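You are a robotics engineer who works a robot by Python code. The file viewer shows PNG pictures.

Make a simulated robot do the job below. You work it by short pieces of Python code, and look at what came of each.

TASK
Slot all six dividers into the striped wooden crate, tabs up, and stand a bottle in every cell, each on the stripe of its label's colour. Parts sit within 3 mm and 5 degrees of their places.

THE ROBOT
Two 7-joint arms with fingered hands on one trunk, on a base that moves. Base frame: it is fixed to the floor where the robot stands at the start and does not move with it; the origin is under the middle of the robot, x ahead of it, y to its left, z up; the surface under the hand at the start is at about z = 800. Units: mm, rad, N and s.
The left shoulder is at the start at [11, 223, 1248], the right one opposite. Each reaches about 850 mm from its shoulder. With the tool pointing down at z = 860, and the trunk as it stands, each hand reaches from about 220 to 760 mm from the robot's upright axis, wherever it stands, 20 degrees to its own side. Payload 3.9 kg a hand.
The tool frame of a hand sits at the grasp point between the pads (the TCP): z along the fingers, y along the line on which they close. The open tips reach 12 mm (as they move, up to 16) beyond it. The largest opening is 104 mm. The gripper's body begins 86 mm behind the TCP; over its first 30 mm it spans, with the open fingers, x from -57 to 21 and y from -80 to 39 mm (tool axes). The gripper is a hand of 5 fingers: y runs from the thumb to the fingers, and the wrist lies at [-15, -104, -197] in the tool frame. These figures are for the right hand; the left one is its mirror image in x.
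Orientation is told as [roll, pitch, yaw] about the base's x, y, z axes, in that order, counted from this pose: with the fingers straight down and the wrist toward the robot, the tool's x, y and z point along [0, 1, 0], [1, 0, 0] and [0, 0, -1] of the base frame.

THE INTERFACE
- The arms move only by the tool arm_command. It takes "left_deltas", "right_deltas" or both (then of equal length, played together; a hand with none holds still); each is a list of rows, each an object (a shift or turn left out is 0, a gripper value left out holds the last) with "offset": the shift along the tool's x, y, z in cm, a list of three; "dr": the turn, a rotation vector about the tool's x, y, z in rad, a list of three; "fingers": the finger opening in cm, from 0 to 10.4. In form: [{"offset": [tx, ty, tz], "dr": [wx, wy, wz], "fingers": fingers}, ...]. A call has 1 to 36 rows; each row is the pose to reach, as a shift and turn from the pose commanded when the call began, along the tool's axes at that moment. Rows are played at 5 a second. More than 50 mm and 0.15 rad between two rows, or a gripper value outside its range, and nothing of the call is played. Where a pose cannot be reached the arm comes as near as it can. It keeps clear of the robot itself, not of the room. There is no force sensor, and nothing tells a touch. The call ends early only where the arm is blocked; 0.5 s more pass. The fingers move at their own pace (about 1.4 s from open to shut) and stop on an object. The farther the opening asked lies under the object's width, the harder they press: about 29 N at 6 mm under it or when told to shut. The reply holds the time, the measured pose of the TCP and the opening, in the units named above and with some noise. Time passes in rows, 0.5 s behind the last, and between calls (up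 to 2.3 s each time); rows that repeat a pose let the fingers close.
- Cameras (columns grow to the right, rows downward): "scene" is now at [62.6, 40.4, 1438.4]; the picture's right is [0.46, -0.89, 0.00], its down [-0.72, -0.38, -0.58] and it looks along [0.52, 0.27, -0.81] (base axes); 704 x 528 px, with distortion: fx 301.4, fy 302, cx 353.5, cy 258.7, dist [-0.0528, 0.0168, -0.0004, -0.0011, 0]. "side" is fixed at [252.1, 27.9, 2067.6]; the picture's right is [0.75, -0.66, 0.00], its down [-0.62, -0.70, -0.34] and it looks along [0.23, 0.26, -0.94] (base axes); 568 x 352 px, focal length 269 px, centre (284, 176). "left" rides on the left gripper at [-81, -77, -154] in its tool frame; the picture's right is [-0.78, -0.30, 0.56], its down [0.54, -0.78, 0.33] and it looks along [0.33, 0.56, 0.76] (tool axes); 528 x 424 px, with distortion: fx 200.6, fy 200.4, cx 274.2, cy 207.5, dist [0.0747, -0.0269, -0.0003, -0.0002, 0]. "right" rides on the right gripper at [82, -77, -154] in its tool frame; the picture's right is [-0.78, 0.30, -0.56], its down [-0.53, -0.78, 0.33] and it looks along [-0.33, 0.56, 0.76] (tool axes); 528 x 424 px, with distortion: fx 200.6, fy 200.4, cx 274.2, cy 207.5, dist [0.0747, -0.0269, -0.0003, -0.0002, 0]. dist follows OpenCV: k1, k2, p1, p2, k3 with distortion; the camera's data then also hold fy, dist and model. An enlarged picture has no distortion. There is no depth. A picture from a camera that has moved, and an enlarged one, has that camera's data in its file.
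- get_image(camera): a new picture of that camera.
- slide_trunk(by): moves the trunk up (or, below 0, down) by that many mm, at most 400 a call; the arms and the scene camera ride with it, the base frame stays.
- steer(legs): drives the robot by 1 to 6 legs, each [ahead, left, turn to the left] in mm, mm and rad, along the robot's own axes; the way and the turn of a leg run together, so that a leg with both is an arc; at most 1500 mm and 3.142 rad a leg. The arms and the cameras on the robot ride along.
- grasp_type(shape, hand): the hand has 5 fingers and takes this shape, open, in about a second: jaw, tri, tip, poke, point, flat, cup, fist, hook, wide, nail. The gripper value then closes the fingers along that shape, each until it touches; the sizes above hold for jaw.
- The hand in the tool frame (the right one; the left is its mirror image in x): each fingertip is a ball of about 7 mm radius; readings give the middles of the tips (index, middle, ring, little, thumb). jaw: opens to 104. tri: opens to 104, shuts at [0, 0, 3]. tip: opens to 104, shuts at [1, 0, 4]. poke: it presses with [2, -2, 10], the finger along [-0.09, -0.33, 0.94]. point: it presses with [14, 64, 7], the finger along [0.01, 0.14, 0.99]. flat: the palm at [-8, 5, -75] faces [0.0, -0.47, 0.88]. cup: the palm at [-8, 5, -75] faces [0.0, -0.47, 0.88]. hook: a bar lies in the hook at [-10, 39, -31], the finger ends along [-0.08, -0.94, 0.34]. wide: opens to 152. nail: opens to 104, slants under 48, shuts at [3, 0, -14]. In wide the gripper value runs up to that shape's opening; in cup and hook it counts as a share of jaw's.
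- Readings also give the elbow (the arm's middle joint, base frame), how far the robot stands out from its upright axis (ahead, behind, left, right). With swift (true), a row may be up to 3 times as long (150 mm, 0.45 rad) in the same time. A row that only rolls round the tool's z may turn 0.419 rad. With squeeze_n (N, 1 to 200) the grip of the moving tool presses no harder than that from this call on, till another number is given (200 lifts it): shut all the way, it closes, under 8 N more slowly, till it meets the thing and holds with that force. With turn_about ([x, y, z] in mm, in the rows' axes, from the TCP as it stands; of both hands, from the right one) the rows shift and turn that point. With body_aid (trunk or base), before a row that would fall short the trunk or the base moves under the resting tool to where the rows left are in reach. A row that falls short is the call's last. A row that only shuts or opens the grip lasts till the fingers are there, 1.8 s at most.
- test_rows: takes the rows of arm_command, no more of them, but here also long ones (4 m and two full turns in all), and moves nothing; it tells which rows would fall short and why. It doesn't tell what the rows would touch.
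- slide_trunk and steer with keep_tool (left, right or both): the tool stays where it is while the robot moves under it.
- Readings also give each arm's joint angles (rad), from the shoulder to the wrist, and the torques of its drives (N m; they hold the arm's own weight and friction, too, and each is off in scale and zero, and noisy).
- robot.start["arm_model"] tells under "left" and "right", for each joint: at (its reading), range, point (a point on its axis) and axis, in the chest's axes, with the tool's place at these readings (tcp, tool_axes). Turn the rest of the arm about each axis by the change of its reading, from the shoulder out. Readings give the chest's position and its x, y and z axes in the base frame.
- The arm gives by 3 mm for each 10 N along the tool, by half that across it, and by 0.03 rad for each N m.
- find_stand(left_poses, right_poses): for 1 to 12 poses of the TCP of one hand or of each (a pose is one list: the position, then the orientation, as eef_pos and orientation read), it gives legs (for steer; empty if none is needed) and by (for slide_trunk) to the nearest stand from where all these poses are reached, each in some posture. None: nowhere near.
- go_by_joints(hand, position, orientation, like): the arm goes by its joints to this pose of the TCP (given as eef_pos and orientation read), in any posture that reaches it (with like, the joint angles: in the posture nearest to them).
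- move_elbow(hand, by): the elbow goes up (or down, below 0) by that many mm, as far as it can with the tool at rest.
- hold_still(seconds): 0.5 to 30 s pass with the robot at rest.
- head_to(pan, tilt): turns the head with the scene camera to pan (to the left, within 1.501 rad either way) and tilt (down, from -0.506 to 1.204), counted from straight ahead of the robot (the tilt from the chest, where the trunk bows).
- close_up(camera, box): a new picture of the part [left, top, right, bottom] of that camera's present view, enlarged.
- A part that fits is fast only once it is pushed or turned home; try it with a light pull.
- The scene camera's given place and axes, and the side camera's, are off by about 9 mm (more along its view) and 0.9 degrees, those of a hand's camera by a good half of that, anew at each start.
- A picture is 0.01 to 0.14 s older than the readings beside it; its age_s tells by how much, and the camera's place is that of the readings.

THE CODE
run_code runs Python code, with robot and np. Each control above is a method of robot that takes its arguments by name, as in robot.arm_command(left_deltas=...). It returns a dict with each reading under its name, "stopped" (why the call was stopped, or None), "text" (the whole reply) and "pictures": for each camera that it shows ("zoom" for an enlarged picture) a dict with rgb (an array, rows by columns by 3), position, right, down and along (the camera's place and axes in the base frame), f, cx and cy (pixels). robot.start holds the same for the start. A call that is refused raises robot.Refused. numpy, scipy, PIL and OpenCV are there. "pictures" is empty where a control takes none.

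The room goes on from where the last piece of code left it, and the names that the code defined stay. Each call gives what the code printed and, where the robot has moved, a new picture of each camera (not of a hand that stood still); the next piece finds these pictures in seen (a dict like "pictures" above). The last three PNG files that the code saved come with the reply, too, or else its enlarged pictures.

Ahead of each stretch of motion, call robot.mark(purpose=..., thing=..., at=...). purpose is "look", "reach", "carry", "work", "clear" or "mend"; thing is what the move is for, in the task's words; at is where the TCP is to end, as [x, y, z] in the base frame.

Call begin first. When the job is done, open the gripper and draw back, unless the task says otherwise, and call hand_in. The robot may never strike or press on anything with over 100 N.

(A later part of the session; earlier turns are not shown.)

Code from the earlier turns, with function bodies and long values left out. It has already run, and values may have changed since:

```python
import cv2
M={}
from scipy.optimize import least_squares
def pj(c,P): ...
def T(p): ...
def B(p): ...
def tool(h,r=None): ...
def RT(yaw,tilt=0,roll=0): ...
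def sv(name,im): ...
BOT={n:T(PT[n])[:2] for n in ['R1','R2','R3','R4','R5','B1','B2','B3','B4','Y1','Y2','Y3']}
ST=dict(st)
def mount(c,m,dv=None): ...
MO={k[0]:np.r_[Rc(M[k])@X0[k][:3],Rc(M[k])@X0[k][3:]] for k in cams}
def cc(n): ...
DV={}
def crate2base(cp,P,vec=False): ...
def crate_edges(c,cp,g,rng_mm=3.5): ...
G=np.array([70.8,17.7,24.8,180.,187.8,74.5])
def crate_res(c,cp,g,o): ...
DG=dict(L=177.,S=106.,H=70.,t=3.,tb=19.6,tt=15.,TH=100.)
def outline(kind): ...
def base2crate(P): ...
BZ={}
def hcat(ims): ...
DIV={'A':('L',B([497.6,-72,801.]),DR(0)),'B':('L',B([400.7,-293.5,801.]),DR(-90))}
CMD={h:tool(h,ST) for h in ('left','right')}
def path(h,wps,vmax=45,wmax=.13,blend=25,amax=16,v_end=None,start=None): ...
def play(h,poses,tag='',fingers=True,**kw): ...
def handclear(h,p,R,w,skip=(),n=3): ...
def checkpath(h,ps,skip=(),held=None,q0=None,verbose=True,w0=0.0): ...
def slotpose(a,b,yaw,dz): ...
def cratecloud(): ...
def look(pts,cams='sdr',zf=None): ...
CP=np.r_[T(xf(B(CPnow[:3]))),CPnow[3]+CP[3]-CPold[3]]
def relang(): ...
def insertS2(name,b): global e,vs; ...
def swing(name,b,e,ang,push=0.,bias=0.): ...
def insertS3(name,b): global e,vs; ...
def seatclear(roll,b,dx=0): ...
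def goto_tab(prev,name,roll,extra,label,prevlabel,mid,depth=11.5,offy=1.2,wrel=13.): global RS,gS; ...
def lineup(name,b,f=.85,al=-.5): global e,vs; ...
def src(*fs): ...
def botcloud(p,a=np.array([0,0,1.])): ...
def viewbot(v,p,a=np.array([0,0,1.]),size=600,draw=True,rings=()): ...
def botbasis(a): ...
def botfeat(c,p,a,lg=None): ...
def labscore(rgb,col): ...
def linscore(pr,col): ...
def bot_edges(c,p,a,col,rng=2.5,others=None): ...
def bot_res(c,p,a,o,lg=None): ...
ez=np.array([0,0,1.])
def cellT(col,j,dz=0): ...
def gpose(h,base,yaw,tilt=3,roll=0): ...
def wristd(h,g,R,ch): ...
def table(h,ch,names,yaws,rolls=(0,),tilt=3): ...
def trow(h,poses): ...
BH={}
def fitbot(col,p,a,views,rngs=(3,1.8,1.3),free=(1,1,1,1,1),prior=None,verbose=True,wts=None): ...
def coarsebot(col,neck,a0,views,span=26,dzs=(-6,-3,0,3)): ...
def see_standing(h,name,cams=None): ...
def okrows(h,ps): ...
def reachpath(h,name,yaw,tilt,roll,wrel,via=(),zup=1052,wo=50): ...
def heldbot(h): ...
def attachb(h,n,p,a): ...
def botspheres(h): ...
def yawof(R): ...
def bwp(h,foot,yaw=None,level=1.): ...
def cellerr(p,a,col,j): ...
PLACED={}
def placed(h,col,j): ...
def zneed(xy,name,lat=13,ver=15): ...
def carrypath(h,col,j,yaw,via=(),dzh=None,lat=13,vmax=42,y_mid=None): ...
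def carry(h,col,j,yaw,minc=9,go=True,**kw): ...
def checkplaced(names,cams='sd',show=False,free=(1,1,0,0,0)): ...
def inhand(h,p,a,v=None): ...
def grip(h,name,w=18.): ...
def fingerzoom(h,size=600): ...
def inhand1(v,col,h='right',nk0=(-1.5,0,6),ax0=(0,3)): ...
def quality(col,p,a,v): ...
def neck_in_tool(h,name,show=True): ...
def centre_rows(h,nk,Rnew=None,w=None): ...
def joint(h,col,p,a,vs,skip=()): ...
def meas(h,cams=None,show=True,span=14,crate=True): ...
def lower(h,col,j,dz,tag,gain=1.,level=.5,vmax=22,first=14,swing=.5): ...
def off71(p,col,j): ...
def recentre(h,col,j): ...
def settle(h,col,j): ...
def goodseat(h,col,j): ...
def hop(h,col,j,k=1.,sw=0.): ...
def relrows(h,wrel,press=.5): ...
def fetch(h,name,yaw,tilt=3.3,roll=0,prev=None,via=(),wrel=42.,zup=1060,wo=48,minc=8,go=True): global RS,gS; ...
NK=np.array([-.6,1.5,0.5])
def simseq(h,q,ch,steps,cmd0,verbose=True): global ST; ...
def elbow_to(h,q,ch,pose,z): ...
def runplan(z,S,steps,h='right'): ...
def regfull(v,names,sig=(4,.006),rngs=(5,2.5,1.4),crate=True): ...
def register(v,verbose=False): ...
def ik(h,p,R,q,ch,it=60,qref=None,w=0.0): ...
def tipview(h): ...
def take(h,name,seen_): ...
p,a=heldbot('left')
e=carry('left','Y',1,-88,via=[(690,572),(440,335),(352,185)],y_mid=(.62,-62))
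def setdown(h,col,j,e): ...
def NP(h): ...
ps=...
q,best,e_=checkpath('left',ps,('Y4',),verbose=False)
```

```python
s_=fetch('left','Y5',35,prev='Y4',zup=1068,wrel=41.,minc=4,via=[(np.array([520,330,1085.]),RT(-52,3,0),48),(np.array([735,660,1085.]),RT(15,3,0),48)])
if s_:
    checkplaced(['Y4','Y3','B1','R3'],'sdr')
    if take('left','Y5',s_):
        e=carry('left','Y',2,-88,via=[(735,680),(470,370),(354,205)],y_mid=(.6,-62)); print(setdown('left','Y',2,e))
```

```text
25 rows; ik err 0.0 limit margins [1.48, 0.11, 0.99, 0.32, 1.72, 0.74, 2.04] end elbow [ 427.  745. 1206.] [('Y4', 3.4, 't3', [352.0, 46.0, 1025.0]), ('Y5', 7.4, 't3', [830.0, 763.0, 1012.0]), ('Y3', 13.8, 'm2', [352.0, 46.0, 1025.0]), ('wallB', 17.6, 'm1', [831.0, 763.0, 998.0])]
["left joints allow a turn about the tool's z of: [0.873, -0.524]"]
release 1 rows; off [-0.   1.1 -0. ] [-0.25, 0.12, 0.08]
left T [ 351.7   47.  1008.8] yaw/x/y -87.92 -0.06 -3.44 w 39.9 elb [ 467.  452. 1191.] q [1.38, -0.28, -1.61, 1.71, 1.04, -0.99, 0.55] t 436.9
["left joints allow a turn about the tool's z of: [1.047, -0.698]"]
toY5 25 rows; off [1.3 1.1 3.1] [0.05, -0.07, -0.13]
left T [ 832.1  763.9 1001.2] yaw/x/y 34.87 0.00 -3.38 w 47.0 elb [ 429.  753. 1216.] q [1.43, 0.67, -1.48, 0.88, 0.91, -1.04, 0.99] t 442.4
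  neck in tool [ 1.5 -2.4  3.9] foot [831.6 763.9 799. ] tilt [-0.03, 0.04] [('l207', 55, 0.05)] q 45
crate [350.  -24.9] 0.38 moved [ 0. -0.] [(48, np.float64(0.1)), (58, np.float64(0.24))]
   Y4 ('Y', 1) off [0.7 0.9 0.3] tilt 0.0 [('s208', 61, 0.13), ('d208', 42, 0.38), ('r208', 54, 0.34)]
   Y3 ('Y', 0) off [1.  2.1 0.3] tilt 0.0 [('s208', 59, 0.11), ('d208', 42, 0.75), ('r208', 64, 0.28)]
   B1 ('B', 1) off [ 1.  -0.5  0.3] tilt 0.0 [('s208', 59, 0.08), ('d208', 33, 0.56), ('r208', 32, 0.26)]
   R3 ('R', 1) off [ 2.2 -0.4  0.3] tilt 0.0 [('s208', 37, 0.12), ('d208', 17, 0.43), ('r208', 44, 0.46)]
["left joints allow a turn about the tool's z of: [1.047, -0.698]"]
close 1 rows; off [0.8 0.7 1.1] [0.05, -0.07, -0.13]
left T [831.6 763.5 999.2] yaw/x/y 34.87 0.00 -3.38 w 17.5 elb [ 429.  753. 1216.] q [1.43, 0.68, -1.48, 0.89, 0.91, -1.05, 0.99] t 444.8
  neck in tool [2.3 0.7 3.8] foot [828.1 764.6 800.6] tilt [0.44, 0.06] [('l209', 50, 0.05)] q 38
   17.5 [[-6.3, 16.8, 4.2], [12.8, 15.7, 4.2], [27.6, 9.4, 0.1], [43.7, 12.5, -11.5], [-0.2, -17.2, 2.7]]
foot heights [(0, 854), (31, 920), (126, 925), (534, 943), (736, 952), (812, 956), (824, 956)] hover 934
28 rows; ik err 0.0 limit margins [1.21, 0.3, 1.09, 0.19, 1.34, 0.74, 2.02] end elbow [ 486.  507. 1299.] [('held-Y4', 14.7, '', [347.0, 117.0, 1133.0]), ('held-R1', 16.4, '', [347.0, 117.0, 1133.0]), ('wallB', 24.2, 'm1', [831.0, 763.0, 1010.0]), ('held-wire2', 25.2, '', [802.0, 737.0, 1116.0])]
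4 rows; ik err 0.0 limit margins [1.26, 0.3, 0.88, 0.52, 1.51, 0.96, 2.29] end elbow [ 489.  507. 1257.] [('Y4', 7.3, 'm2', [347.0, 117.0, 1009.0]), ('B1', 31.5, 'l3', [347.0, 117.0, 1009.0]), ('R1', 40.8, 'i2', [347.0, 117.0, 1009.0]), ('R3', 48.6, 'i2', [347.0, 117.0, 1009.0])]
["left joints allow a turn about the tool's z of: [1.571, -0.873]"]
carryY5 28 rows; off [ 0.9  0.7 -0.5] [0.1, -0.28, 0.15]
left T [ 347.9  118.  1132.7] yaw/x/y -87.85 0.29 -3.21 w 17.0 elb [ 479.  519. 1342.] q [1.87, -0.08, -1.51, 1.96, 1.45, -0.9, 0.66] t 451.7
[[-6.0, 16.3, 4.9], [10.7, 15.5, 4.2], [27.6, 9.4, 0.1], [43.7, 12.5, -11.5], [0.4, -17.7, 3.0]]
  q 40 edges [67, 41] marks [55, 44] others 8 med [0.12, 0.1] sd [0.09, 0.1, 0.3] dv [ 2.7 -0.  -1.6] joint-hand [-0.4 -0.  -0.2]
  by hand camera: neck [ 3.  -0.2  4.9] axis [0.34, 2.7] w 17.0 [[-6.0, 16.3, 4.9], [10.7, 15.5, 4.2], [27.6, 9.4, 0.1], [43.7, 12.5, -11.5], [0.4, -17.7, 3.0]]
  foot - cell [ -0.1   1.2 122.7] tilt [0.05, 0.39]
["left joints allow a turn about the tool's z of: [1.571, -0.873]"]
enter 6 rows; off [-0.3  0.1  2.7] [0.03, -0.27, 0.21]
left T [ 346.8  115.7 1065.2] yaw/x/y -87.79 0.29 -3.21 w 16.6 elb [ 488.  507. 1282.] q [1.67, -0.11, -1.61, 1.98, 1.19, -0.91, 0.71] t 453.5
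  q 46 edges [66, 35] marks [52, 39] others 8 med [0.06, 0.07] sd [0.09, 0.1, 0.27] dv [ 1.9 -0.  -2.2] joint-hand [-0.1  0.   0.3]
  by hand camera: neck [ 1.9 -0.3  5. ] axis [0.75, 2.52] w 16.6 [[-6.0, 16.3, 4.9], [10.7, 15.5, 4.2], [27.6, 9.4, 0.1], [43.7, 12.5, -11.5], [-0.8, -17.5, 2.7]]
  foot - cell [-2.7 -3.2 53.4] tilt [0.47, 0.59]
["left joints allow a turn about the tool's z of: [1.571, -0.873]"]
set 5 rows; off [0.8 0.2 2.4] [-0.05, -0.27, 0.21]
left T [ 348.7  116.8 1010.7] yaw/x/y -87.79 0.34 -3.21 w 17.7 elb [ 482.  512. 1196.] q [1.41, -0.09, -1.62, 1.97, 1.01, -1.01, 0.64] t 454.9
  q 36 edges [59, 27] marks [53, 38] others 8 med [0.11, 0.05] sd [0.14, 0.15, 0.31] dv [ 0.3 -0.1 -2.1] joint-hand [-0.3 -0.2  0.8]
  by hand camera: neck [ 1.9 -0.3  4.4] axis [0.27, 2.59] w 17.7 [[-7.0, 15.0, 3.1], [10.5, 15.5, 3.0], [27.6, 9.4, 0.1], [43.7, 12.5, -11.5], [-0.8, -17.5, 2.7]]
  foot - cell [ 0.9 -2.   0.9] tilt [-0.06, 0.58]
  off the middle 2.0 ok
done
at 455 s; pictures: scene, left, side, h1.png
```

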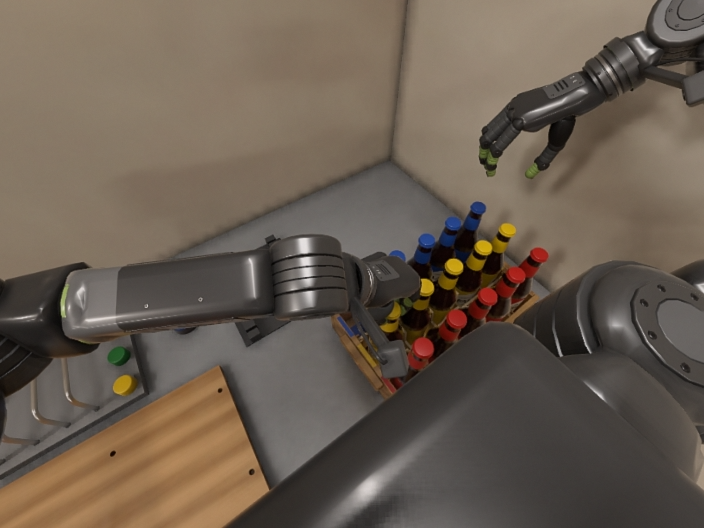

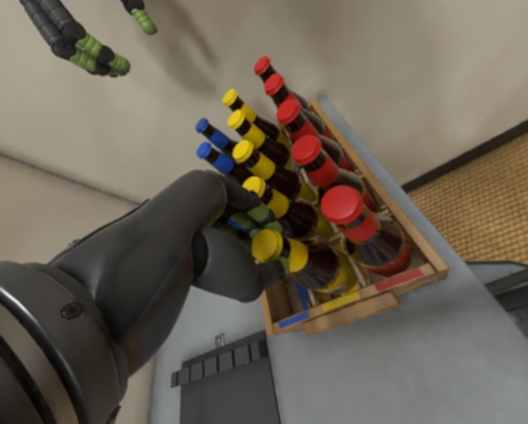

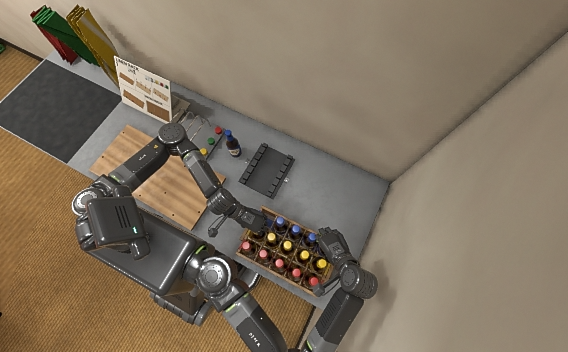

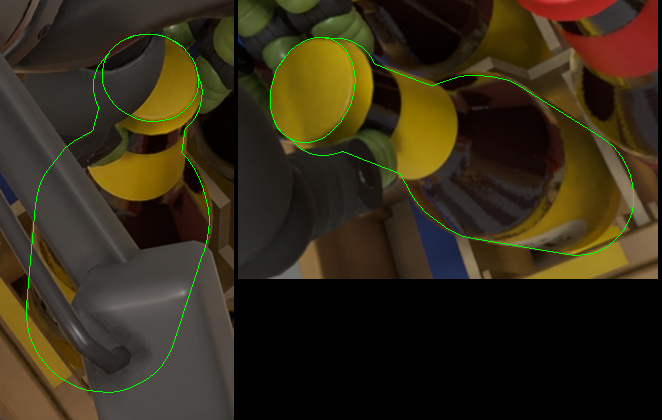

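```python
s_=fetch('left','B5',-60,prev='Y5',zup=1066,wrel=41.,minc=4)
if s_:
    checkplaced(['Y5','Y4','R1'],'sdr')
    if take('left','B5',s_):
        e=carry('left','B',2,-88); print(setdown('left','B',2,e))
```

```text
16 rows; ik err 0.0 limit margins [1.46, 0.3, 0.97, 0.44, 1.27, 0.94, 2.37] end elbow [ 412.  763. 1196.] [('Y5', 3.4, 't3', [348.0, 115.0, 1023.0]), ('B5', 7.4, 't3', [666.0, 437.0, 1012.0]), ('Y4', 11.2, 'm2', [348.0, 115.0, 1023.0]), ('B1', 33.5, 'l3', [348.0, 115.0, 1023.0])]
["left joints allow a turn about the tool's z of: [1.571, -0.873]"]
release 2 rows; off [1.  0.5 0.4] [0.2, -0.23, 0.09]
left T [ 349.1  115.4 1008. ] yaw/x/y -87.91 0.29 -2.46 w 41.3 elb [ 483.  510. 1196.] q [1.41, -0.1, -1.62, 1.95, 1.02, -1.01, 0.63] t 456.5
["left joints allow a turn about the tool's z of: [2.618, -3.142]"]
toB5 16 rows; off [1.  0.4 1. ] [0.16, 0.02, -0.13]
left T [667.  436.6 999.1] yaw/x/y -60.13 0.06 -3.15 w 47.4 elb [ 417.  763. 1205.] q [1.39, 0.73, -1.48, 1.62, 1.57, -0.85, -0.22] t 460.2
  neck in tool [2.1 0.3 2. ] foot [668.8 436.  799.7] tilt [-0.01, 0.1] [('l213', 76, 0.03)] q 68
crate [350.  -24.9] 0.39 moved [-0. -0.] [(43, np.float64(0.14)), (53, np.float64(0.29))]
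   Y5 ('Y', 2) off [ 0.9 -2.5  0.3] tilt 0.0 [('s214', 62, 0.13), ('d214', 34, 0.41), ('r214', 44, 0.32)]
   Y4 ('Y', 1) off [0.8 0.9 0.3] tilt 0.0 [('s214', 58, 0.14), ('d214', 41, 0.36), ('r214', 61, 0.32)]
   R1 ('R', 2) off [-0.8  0.9  0.3] tilt 0.0 [('s214', 44, 0.15), ('d214', 17, 0.39), ('r214', 48, 0.36)]
["left joints allow a turn about the tool's z of: [2.618, -3.142]"]
close 1 rows; off [-0.3 -0.6  1.2] [0.16, 0.02, -0.13]
left T [665.8 435.6 999.3] yaw/x/y -60.13 0.06 -3.15 w 19.4 elb [ 417.  763. 1205.] q [1.39, 0.73, -1.48, 1.63, 1.57, -0.85, -0.21] t 462.5
  neck in tool [2.8 0.1 2.2] foot [671.  434.3 801.2] tilt [-0.36, 0.25] [('l215', 69, 0.04)] q 60
   19.4 [[-6.1, 17.4, 4.2], [10.9, 17.6, 3.7], [27.7, 10.3, 1.3], [43.5, 12.2, -11.9], [0.9, -17.0, 1.0]]
foot heights [(0, 854), (392, 956), (404, 956)] hover 934
15 rows; ik err 0.0 limit margins [1.23, 0.37, 1.09, 0.61, 1.25, 0.98, 2.64] end elbow [ 489.  530. 1294.] [('held-Y5', 14.7, '', [418.0, 118.0, 1133.0]), ('held-B1', 16.0, '', [418.0, 118.0, 1133.0]), ('held-rack', 42.9, '', [638.0, 400.0, 1066.0]), ('held-Y4', 42.9, '', [418.0, 118.0, 1133.0])]
4 rows; ik err 0.0 limit margins [1.27, 0.37, 0.9, 0.69, 1.37, 1.02, 2.58] end elbow [ 492.  530. 1254.] [('B1', 8.6, 'm2', [418.0, 118.0, 1009.0]), ('Y5', 38.4, 'i2', [418.0, 118.0, 1009.0]), ('Y4', 49.1, 'i2', [418.0, 118.0, 1009.0]), ('B2', 75.5, 'm1', [418.0, 118.0, 1009.0])]
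["left joints allow a turn about the tool's z of: [1.396, -1.396]"]
carryB5 15 rows; off [ 2.6 -0.7 -1.5] [-0.19, -0.24, 0.15]
left T [ 420.9  117.2 1131.7] yaw/x/y -87.85 0.23 -3.50 w 16.2 elb [ 487.  533. 1311.] q [1.76, -0.02, -1.49, 1.79, 1.54, -0.93, 0.36] t 466.6
[[-6.1, 17.4, 4.2], [12.0, 15.9, 3.9], [27.7, 10.3, 1.3], [43.5, 12.2, -11.9], [0.4, -17.2, 2.7]]
  q 42 edges [64, 68] marks [52, 40] others 8 med [0.09, 0.07] sd [0.1, 0.07, 0.27] dv [ 0.8  0.8 -1.9] joint-hand [-0.2  0.1  0.4]
  by hand camera: neck [3.  0.5 4. ] axis [0.43, 3.27] w 16.2 [[-6.1, 17.4, 4.2], [12.0, 15.9, 3.9], [27.7, 10.3, 1.3], [43.5, 12.2, -11.9], [0.4, -17.2, 2.7]]
  foot - cell [  1.   -1.6 122.6] tilt [0.21, 0.11]
["left joints allow a turn about the tool's z of: [1.571, -1.396]"]
enter 6 rows; off [ 2.1 -1.  -0.5] [-0.21, -0.2, 0.15]
left T [ 419.1  117.9 1062.1] yaw/x/y -87.85 0.23 -3.50 w 16.5 elb [ 488.  535. 1276.] q [1.66, -0.03, -1.63, 1.83, 1.36, -0.83, 0.42] t 468.2
  q 48 edges [67, 60] marks [44, 38] others 8 med [0.09, 0.07] sd [0.1, 0.08, 0.25] dv [ 1.   0.5 -1.9] joint-hand [-0.1  0.1  0.5]
  by hand camera: neck [2.9 0.1 3.7] axis [0.46, 3.32] w 16.5 [[-5.4, 16.0, 3.6], [11.4, 15.7, 4.4], [27.7, 10.3, 1.3], [43.5, 12.2, -11.9], [1.0, -18.9, 2.6]]
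  foot - cell [-1.5  0.6 52.4] tilt [0.23, 0.05]
["left joints allow a turn about the tool's z of: [1.571, -1.396]"]
set 5 rows; off [0.4 0.8 1.9] [0.01, -0.16, 0.15]
left T [ 418.1  119.2 1011.3] yaw/x/y -87.85 0.23 -3.27 w 16.5 elb [ 490.  538. 1211.] q [1.46, -0.02, -1.63, 1.82, 1.19, -0.87, 0.4] t 469.6
  q 34 edges [49, 36] marks [46, 34] others 8 med [0.08, 0.08] sd [0.16, 0.14, 0.3] dv [ 0.8 -0.4 -1.7] joint-hand [0.  0.1 0.3]
  by hand camera: neck [ 2.5 -0.1  3.3] axis [0.44, 2.91] w 16.5 [[-5.4, 16.0, 3.6], [11.4, 15.7, 4.4], [27.7, 10.3, 1.3], [43.5, 12.2, -11.9], [1.0, -18.9, 2.6]]
  foot - cell [-1.4  0.5  1. ] tilt [0.14, 0.37]
  off the middle 1.4 ok
done
at 470 s; pictures: scene, left, side, h1.png
```

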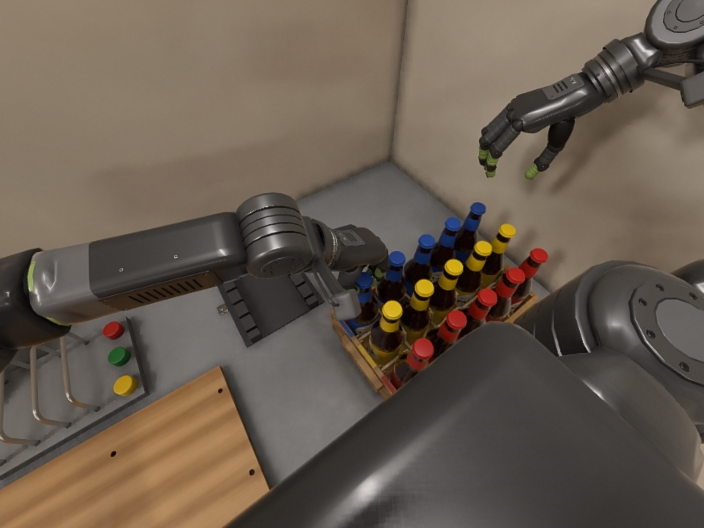

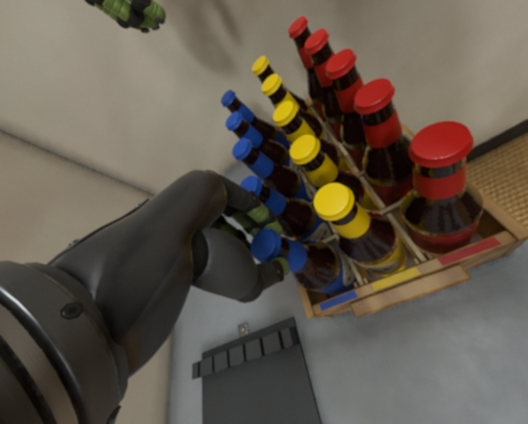

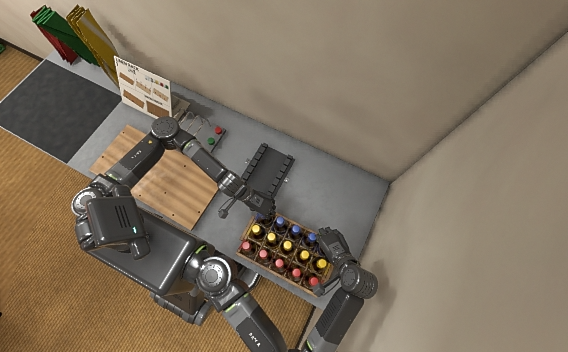

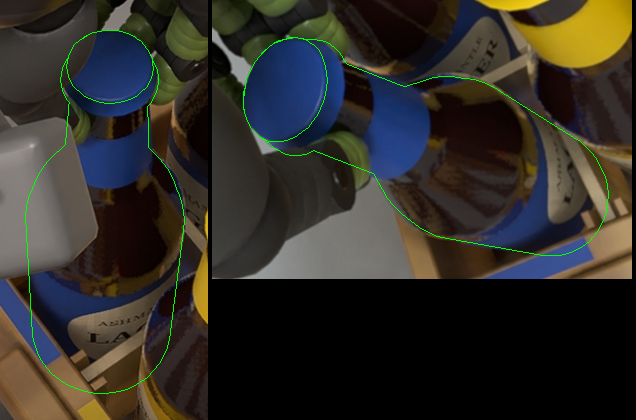

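```python
h='left'; rel=relrows(h,41.); g0=T(rel[-1][0]); park=np.array([470,250,1150.])
ps=path(h,[(np.r_[g0[:2],1070],rel[-1][1],41),(park,RT(-80,3,0),80)],start=(rel[-1][0],rel[-1][1],41),blend=20,vmax=40)
q,best,e_=checkpath(h,ps,('B5',)); ok=okrows(h,rel+ps)
if ok and e_<1 and min(v[0] for v in best.values())>5:
    robot.mark(purpose='clear',thing='blue-label bottle',at=B(park).round().tolist())
    play(h,rel,'release'); BH.pop(h,None); play(h,ps,'park')
names=sorted(PLACED,key=lambda k:('RYB'.index(k[0]),PLACED[k][1]))
pts=np.vstack([cratecloud()]+[botcloud(B([*BOT[k],BZ[k]])) for k in names]); vs=look(pts,'sdrl')
for v in vs: register(v)
sp={v:np.r_[[1.5]*3,[.003]*3]*(.25 if v[0]=='d' else 1) for v in vs}; XY=np.array([BOT[k] for k in names]); wt={'s':.2,'d':.6,'r':.2,'l':.25}
for rg in (3,1.5):
    OB={(i,v):bot_edges(cc(v),B([*XY[i],810.1]),ez,k[0],rg) for i,k in enumerate(names) for v in vs}; OB={k:o for k,o in OB.items() if len(o)>=15}; OC={v:crate_edges(cc(v),CP,G,rg+.5) for v in vs}
    def res(x):
        cs={v:mount(M[v],MO[v[0]],x[30+6*i:36+6*i]) for i,v in enumerate(vs)}; xy=XY+x[:30].reshape(-1,2)
        r=np.concatenate([bot_res(cs[v],B([*xy[i],810.1]),ez,o)/wt[v[0]] for (i,v),o in OB.items()]+[crate_res(cs[v],CP,G,OC[v])/.3 for v in vs])
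        return np.concatenate([np.sign(r)*np.sqrt(np.log1p(r*r)),x[:30]/20]+[x[30+6*i:36+6*i]/sp[v] for i,v in enumerate(vs)])
    so=least_squares(res,np.concatenate([np.zeros(30)]+[DV[v] for v in vs]),x_scale=np.concatenate([np.ones(30)]+[sp[v] for v in vs]),max_nfev=15); XY=XY+so.x[:30].reshape(-1,2)
    for i,v in enumerate(vs): DV[v]=so.x[30+6*i:36+6*i]
print('marks',{v:(len(OC[v]),float(np.median(np.abs(crate_res(cc(v),CP,G,OC[v]))).round(2))) for v in vs})
for i,k in enumerate(names):
    p,a=fitbot(k[0],B([*XY[i],810.1]),ez,vs,rngs=(1.5,1.2),verbose=False); c=base2crate(B([*XY[i],810.1])[None])[0]
    print(k,PLACED[k],'off',(c[:2]-[71*'RYB'.index(k[0])-71,71*PLACED[k][1]]).round(1),'r %.1f'%off71(B([*XY[i],810.1]),*PLACED[k]),'foot z %.1f tilt %.1f'%(T(p)[2],np.degrees(np.hypot(*a[:2]))),[n for _,n,_2 in fitbot.info])
sv('h1',cv2.resize(M[vs[1]]['rgb'],None,fx=1.6,fy=1.6,interpolation=cv2.INTER_CUBIC)); sv('h2',M[vs[0]]['rgb'])
```

```text
8 rows; ik err 0.0 limit margins [1.29, 0.39, 0.95, 0.48, 1.29, 0.94, 2.6] end elbow [ 471.  664. 1288.] [('B1', 14.2, 'm2', [418.0, 118.0, 1022.0]), ('Y5', 43.9, 'i3', [418.0, 118.0, 1022.0]), ('Y4', 52.1, 'i2', [418.0, 118.0, 1022.0]), ('B2', 80.6, 'm2', [418.0, 118.0, 1022.0])]
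["left joints allow a turn about the tool's z of: [1.571, -1.571]"]
release 2 rows; off [0.5 1.3 0.9] [0.01, -0.16, 0.15]
left T [ 418.1  119.7 1009.4] yaw/x/y -87.85 0.23 -3.27 w 40.1 elb [ 490.  536. 1213.] q [1.46, -0.02, -1.64, 1.81, 1.19, -0.87, 0.4] t 471.2
["left joints allow a turn about the tool's z of: [3.142, -2.793]"]
park 8 rows; off [ 0.6 -2.5  2.1] [-0.03, -0.06, 0.11]
left T [ 470.6  247.5 1152.1] yaw/x/y -79.89 0.06 -3.04 w 81.7 elb [ 475.  664. 1282.] q [1.66, 0.37, -1.34, 2.02, 1.55, -1.1, 0.3] t 473.5
marks {'s219': (38, 0.15), 'd219': (47, 0.16), 'r219': (47, 0.29), 'l219': (45, 0.31)}
R2 ('R', -2) off [-0.1  0.2] r 0.2 foot z 809.9 tilt 0.6 [43, 44, 34, 45]
R4 ('R', -1) off [-1.7 -0.3] r 1.7 foot z 810.1 tilt 0.1 [48, 34, 25, 39]
R5 ('R', 0) off [-0.5  0.9] r 1.0 foot z 810.0 tilt 0.2 [40, 35, 29, 43]
R3 ('R', 1) off [ 1.9 -0.5] r 2.0 foot z 810.0 tilt 0.1 [37, 19, 44, 48]
R1 ('R', 2) off [-1.1  1.3] r 1.7 foot z 810.0 tilt 0.0 [42, 16, 47, 63]
Y2 ('Y', -2) off [-0.1 -1.1] r 1.1 foot z 810.1 tilt 0.1 [51, 48, 45, 45]
Y1 ('Y', -1) off [-1.1 -0.9] r 1.4 foot z 810.2 tilt 0.1 [53, 30, 45, 38]
Y3 ('Y', 0) off [1.2 2.1] r 2.4 foot z 810.1 tilt 0.1 [58, 41, 67, 49]
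Y4 ('Y', 1) off [0.9 1. ] r 1.3 foot z 810.1 tilt 0.1 [61, 52, 59, 46]
Y5 ('Y', 2) off [ 1.  -2.1] r 2.3 foot z 810.1 tilt 0.1 [63, 32, 46, 55]
B4 ('B', -2) off [ 1.2 -2.1] r 2.4 foot z 809.9 tilt 0.0 [48, 0, 29, 45]
B3 ('B', -1) off [1.  0.6] r 1.1 foot z 810.2 tilt 0.2 [48, 32, 38, 32]
B2 ('B', 0) off [-0.7  0.5] r 0.9 foot z 810.1 tilt 0.1 [49, 33, 35, 39]
B1 ('B', 1) off [ 1.4 -0.4] r 1.4 foot z 810.2 tilt 0.1 [43, 32, 34, 49]
B5 ('B', 2) off [-0.9  0.6] r 1.1 foot z 810.0 tilt 0.1 [54, 30, 36, 59]
at 473 s; pictures: scene, left, side, h1.png, h2.png
```

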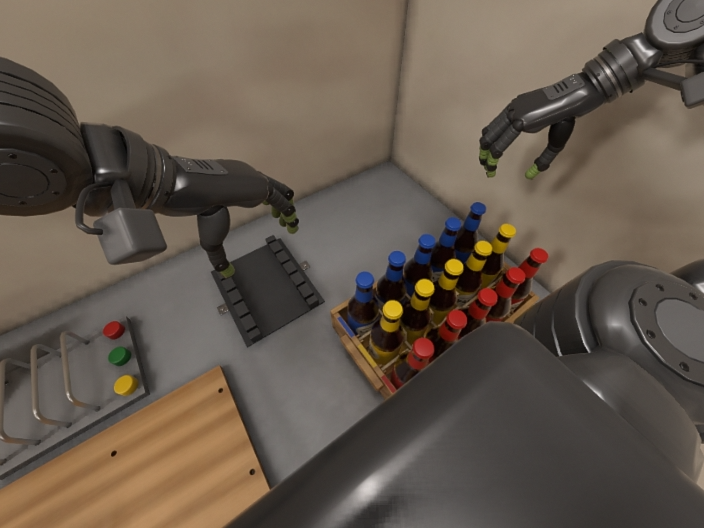

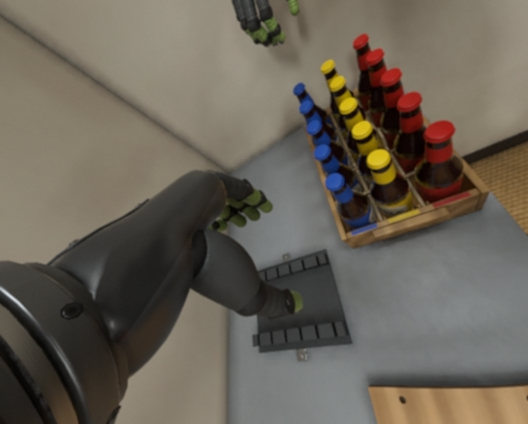

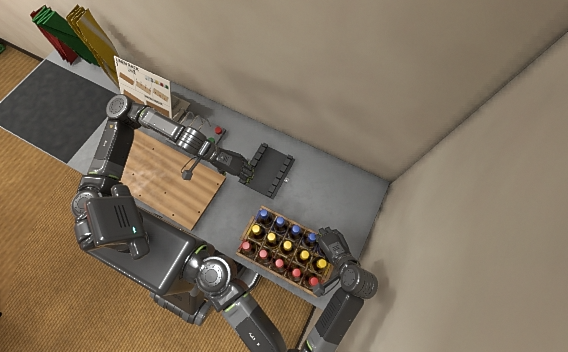

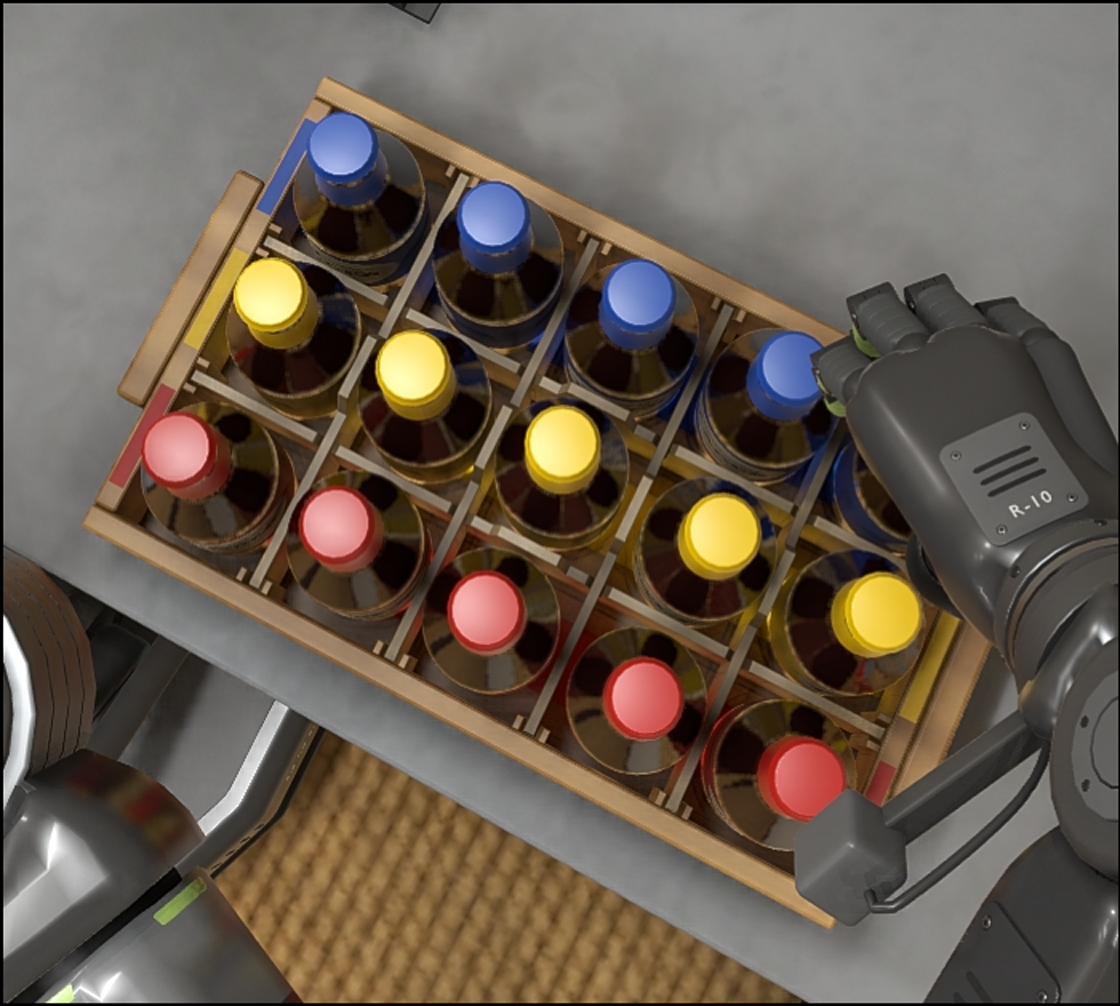

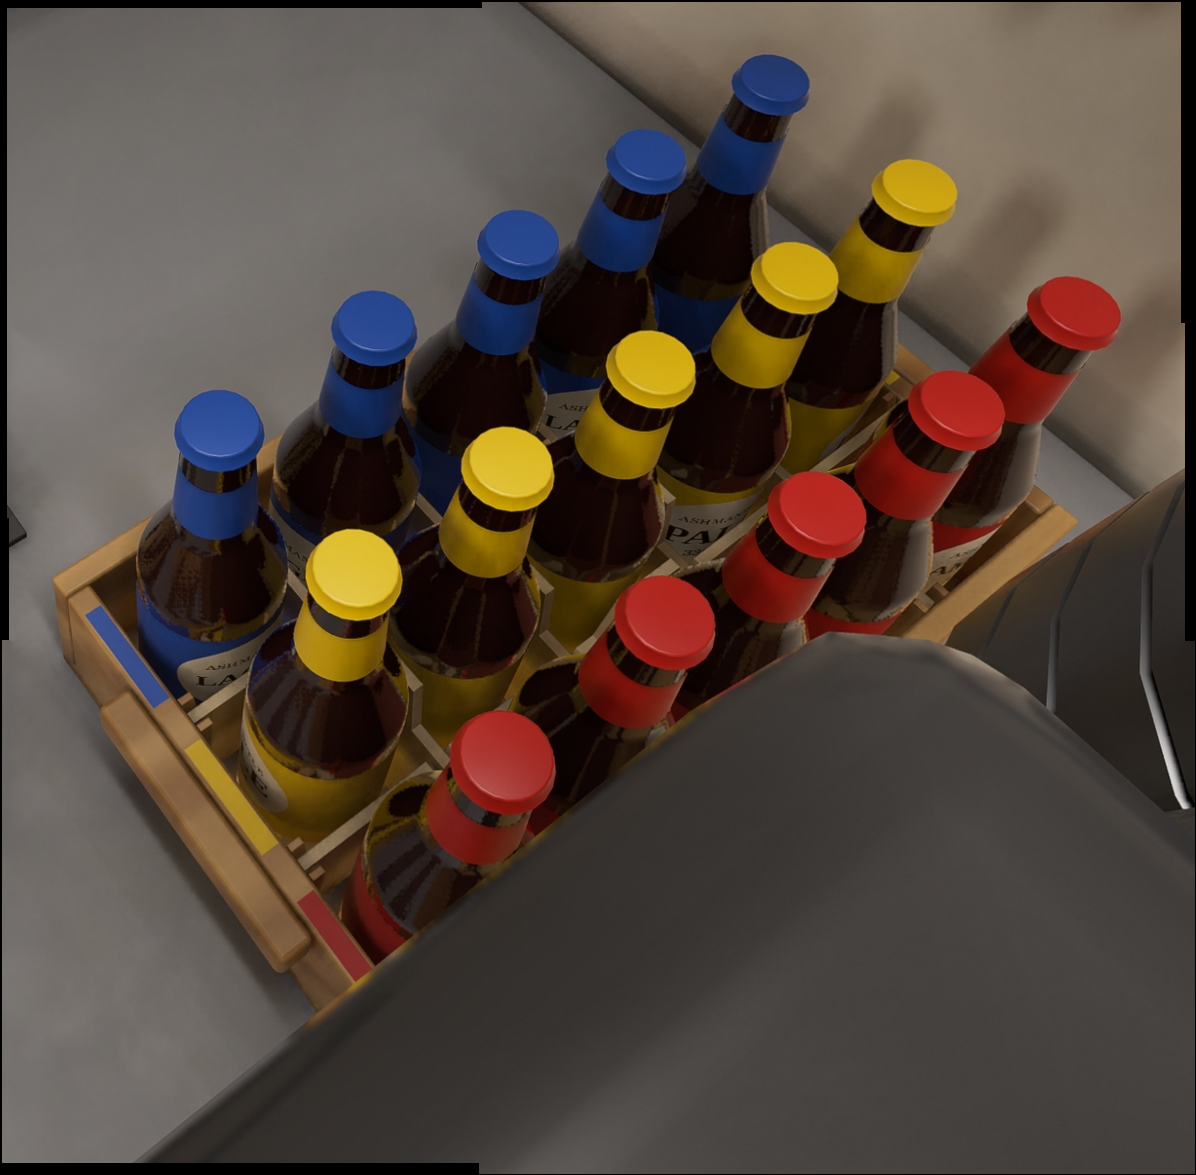

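```python
SL={'A':(35.5,0,0),'B':(-35.5,0,0),'S1':(0,106.5,90),'S2':(0,35.5,90),'S3':(0,-35.5,90),'S4':(0,-106.5,90)}
ims=[]
for v in vs:
    if v[0] not in 'rls': continue
    c=cc(v); uv=pj(c,crate2base(CP,[[a,b,z] for a in (-110,110) for b in (-180,180) for z in (70,100)])); H_,W_=c['rgb'].shape[:2]
    x0,y0=np.maximum(uv.min(0)-10,0).astype(int); x1,y1=np.minimum(uv.max(0)+10,[W_,H_]).astype(int); s=720/max(x1-x0,y1-y0)
    im=cv2.resize(c['rgb'][y0:y1,x0:x1],None,fx=s,fy=s,interpolation=cv2.INTER_CUBIC); im=(255*(im/255.)**.75).astype(np.uint8)
    for k,(a_,b_,y_) in SL.items():
        p,R=slotpose(a_,b_,y_,-.5); L=DG[DIV[k][0]]; o=outline(DIV[k][0]); top_=o[o[:,1]>69]
        for x,z in top_:
            q=(pj(c,p+R@[x,0,z])-[x0,y0]+.5)*s-.5; cv2.circle(im,tuple(q.round().astype(int)),2,(0,255,0),-1)
    ims.append(im)
sv('h1',hcat(ims[1:])); sv('h2',ims[0])
d0=robot.start['pictures']['side']['rgb']; d1=robot.get_image(camera='side')['pictures']['side']['rgb']
sv('h3',cv2.resize(hcat([d0[:260,:420],d1[:260,:420]]),None,fx=1.7,fy=1.7,interpolation=cv2.INTER_CUBIC))
print(ST['left_grip_width'],ST['right_grip_width'],[handclear(hh,*tool(hh,ST),ST[hh+'_grip_width'],(),2) for hh in ('left','right')])
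```

```text
81.7 47.8 [[(144.6, 'B5', 'i3'), (178.3, 'Y5', 'i3')], [(46.5, 'wallR', 'wrist'), (111.3, 'Y2', 't3')]]
at 473 s; pictures: h1.png, h2.png, h3.png
```

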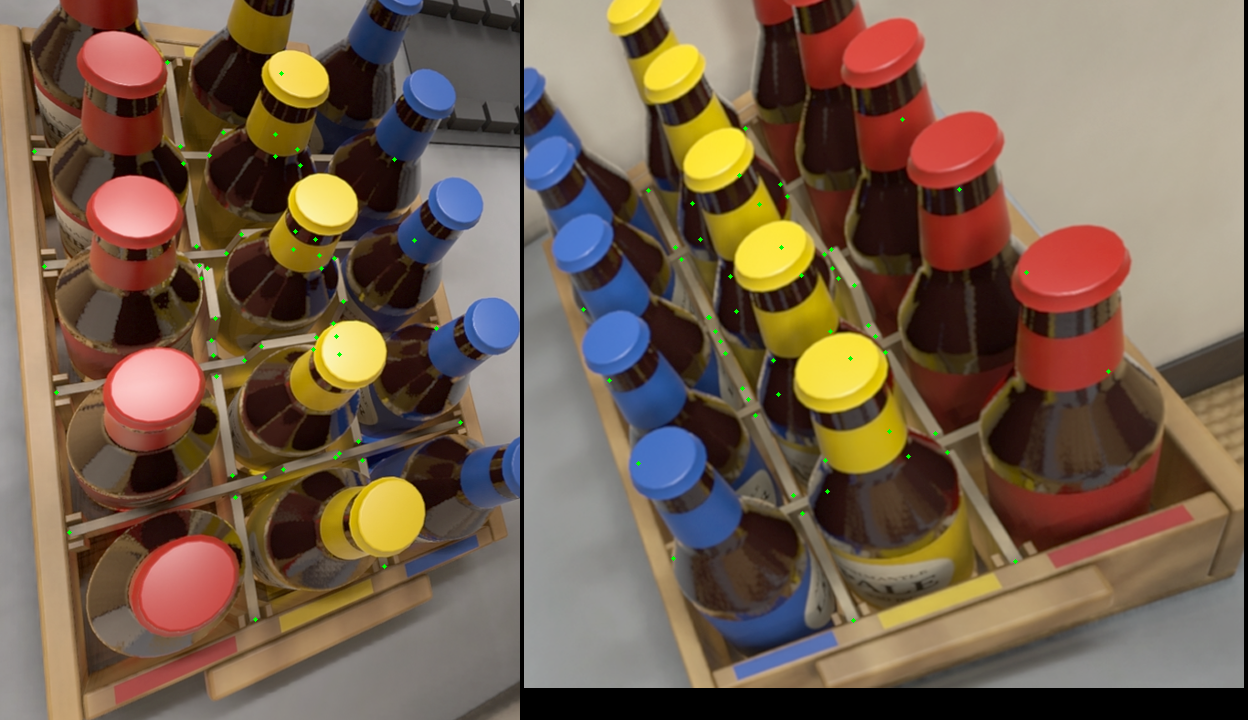

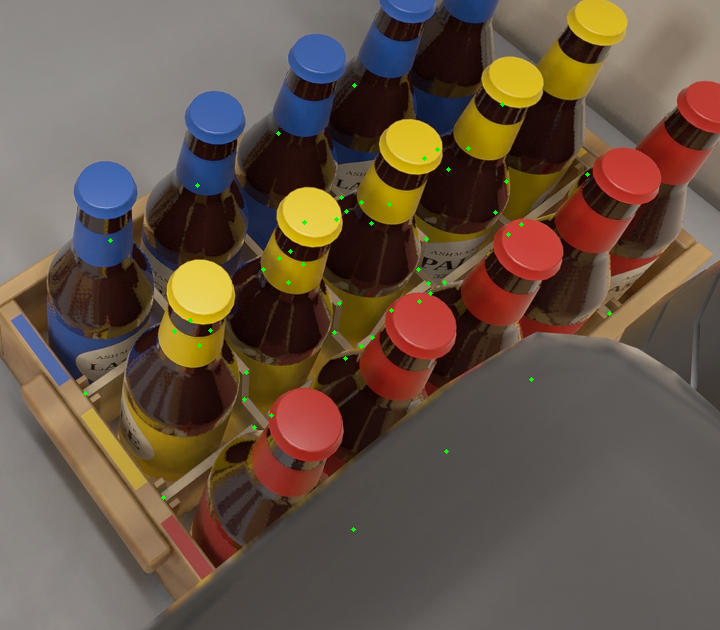

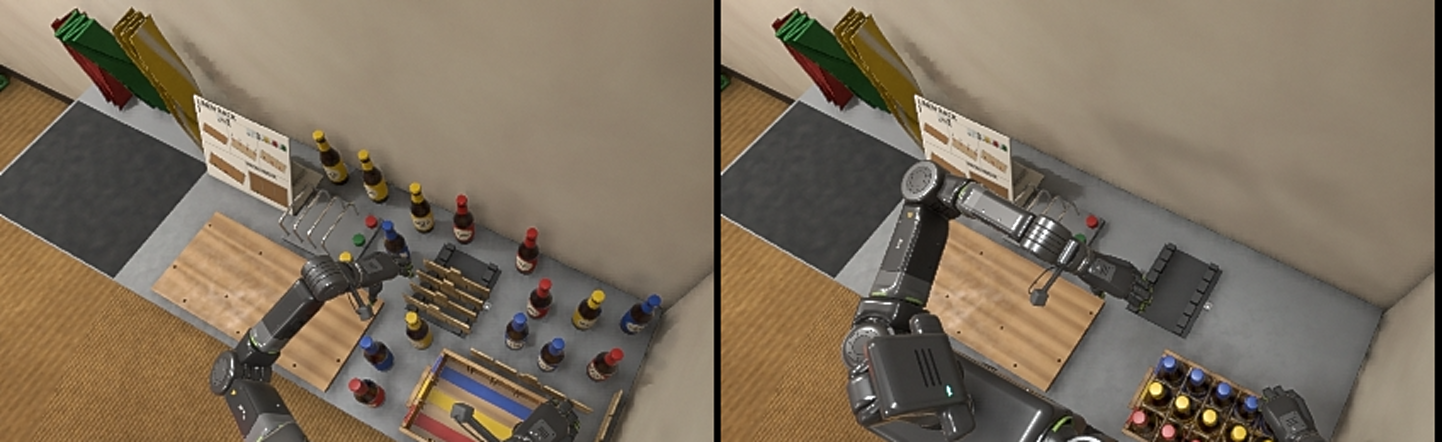

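Request:
hand_in()

```text
Handed in.
```

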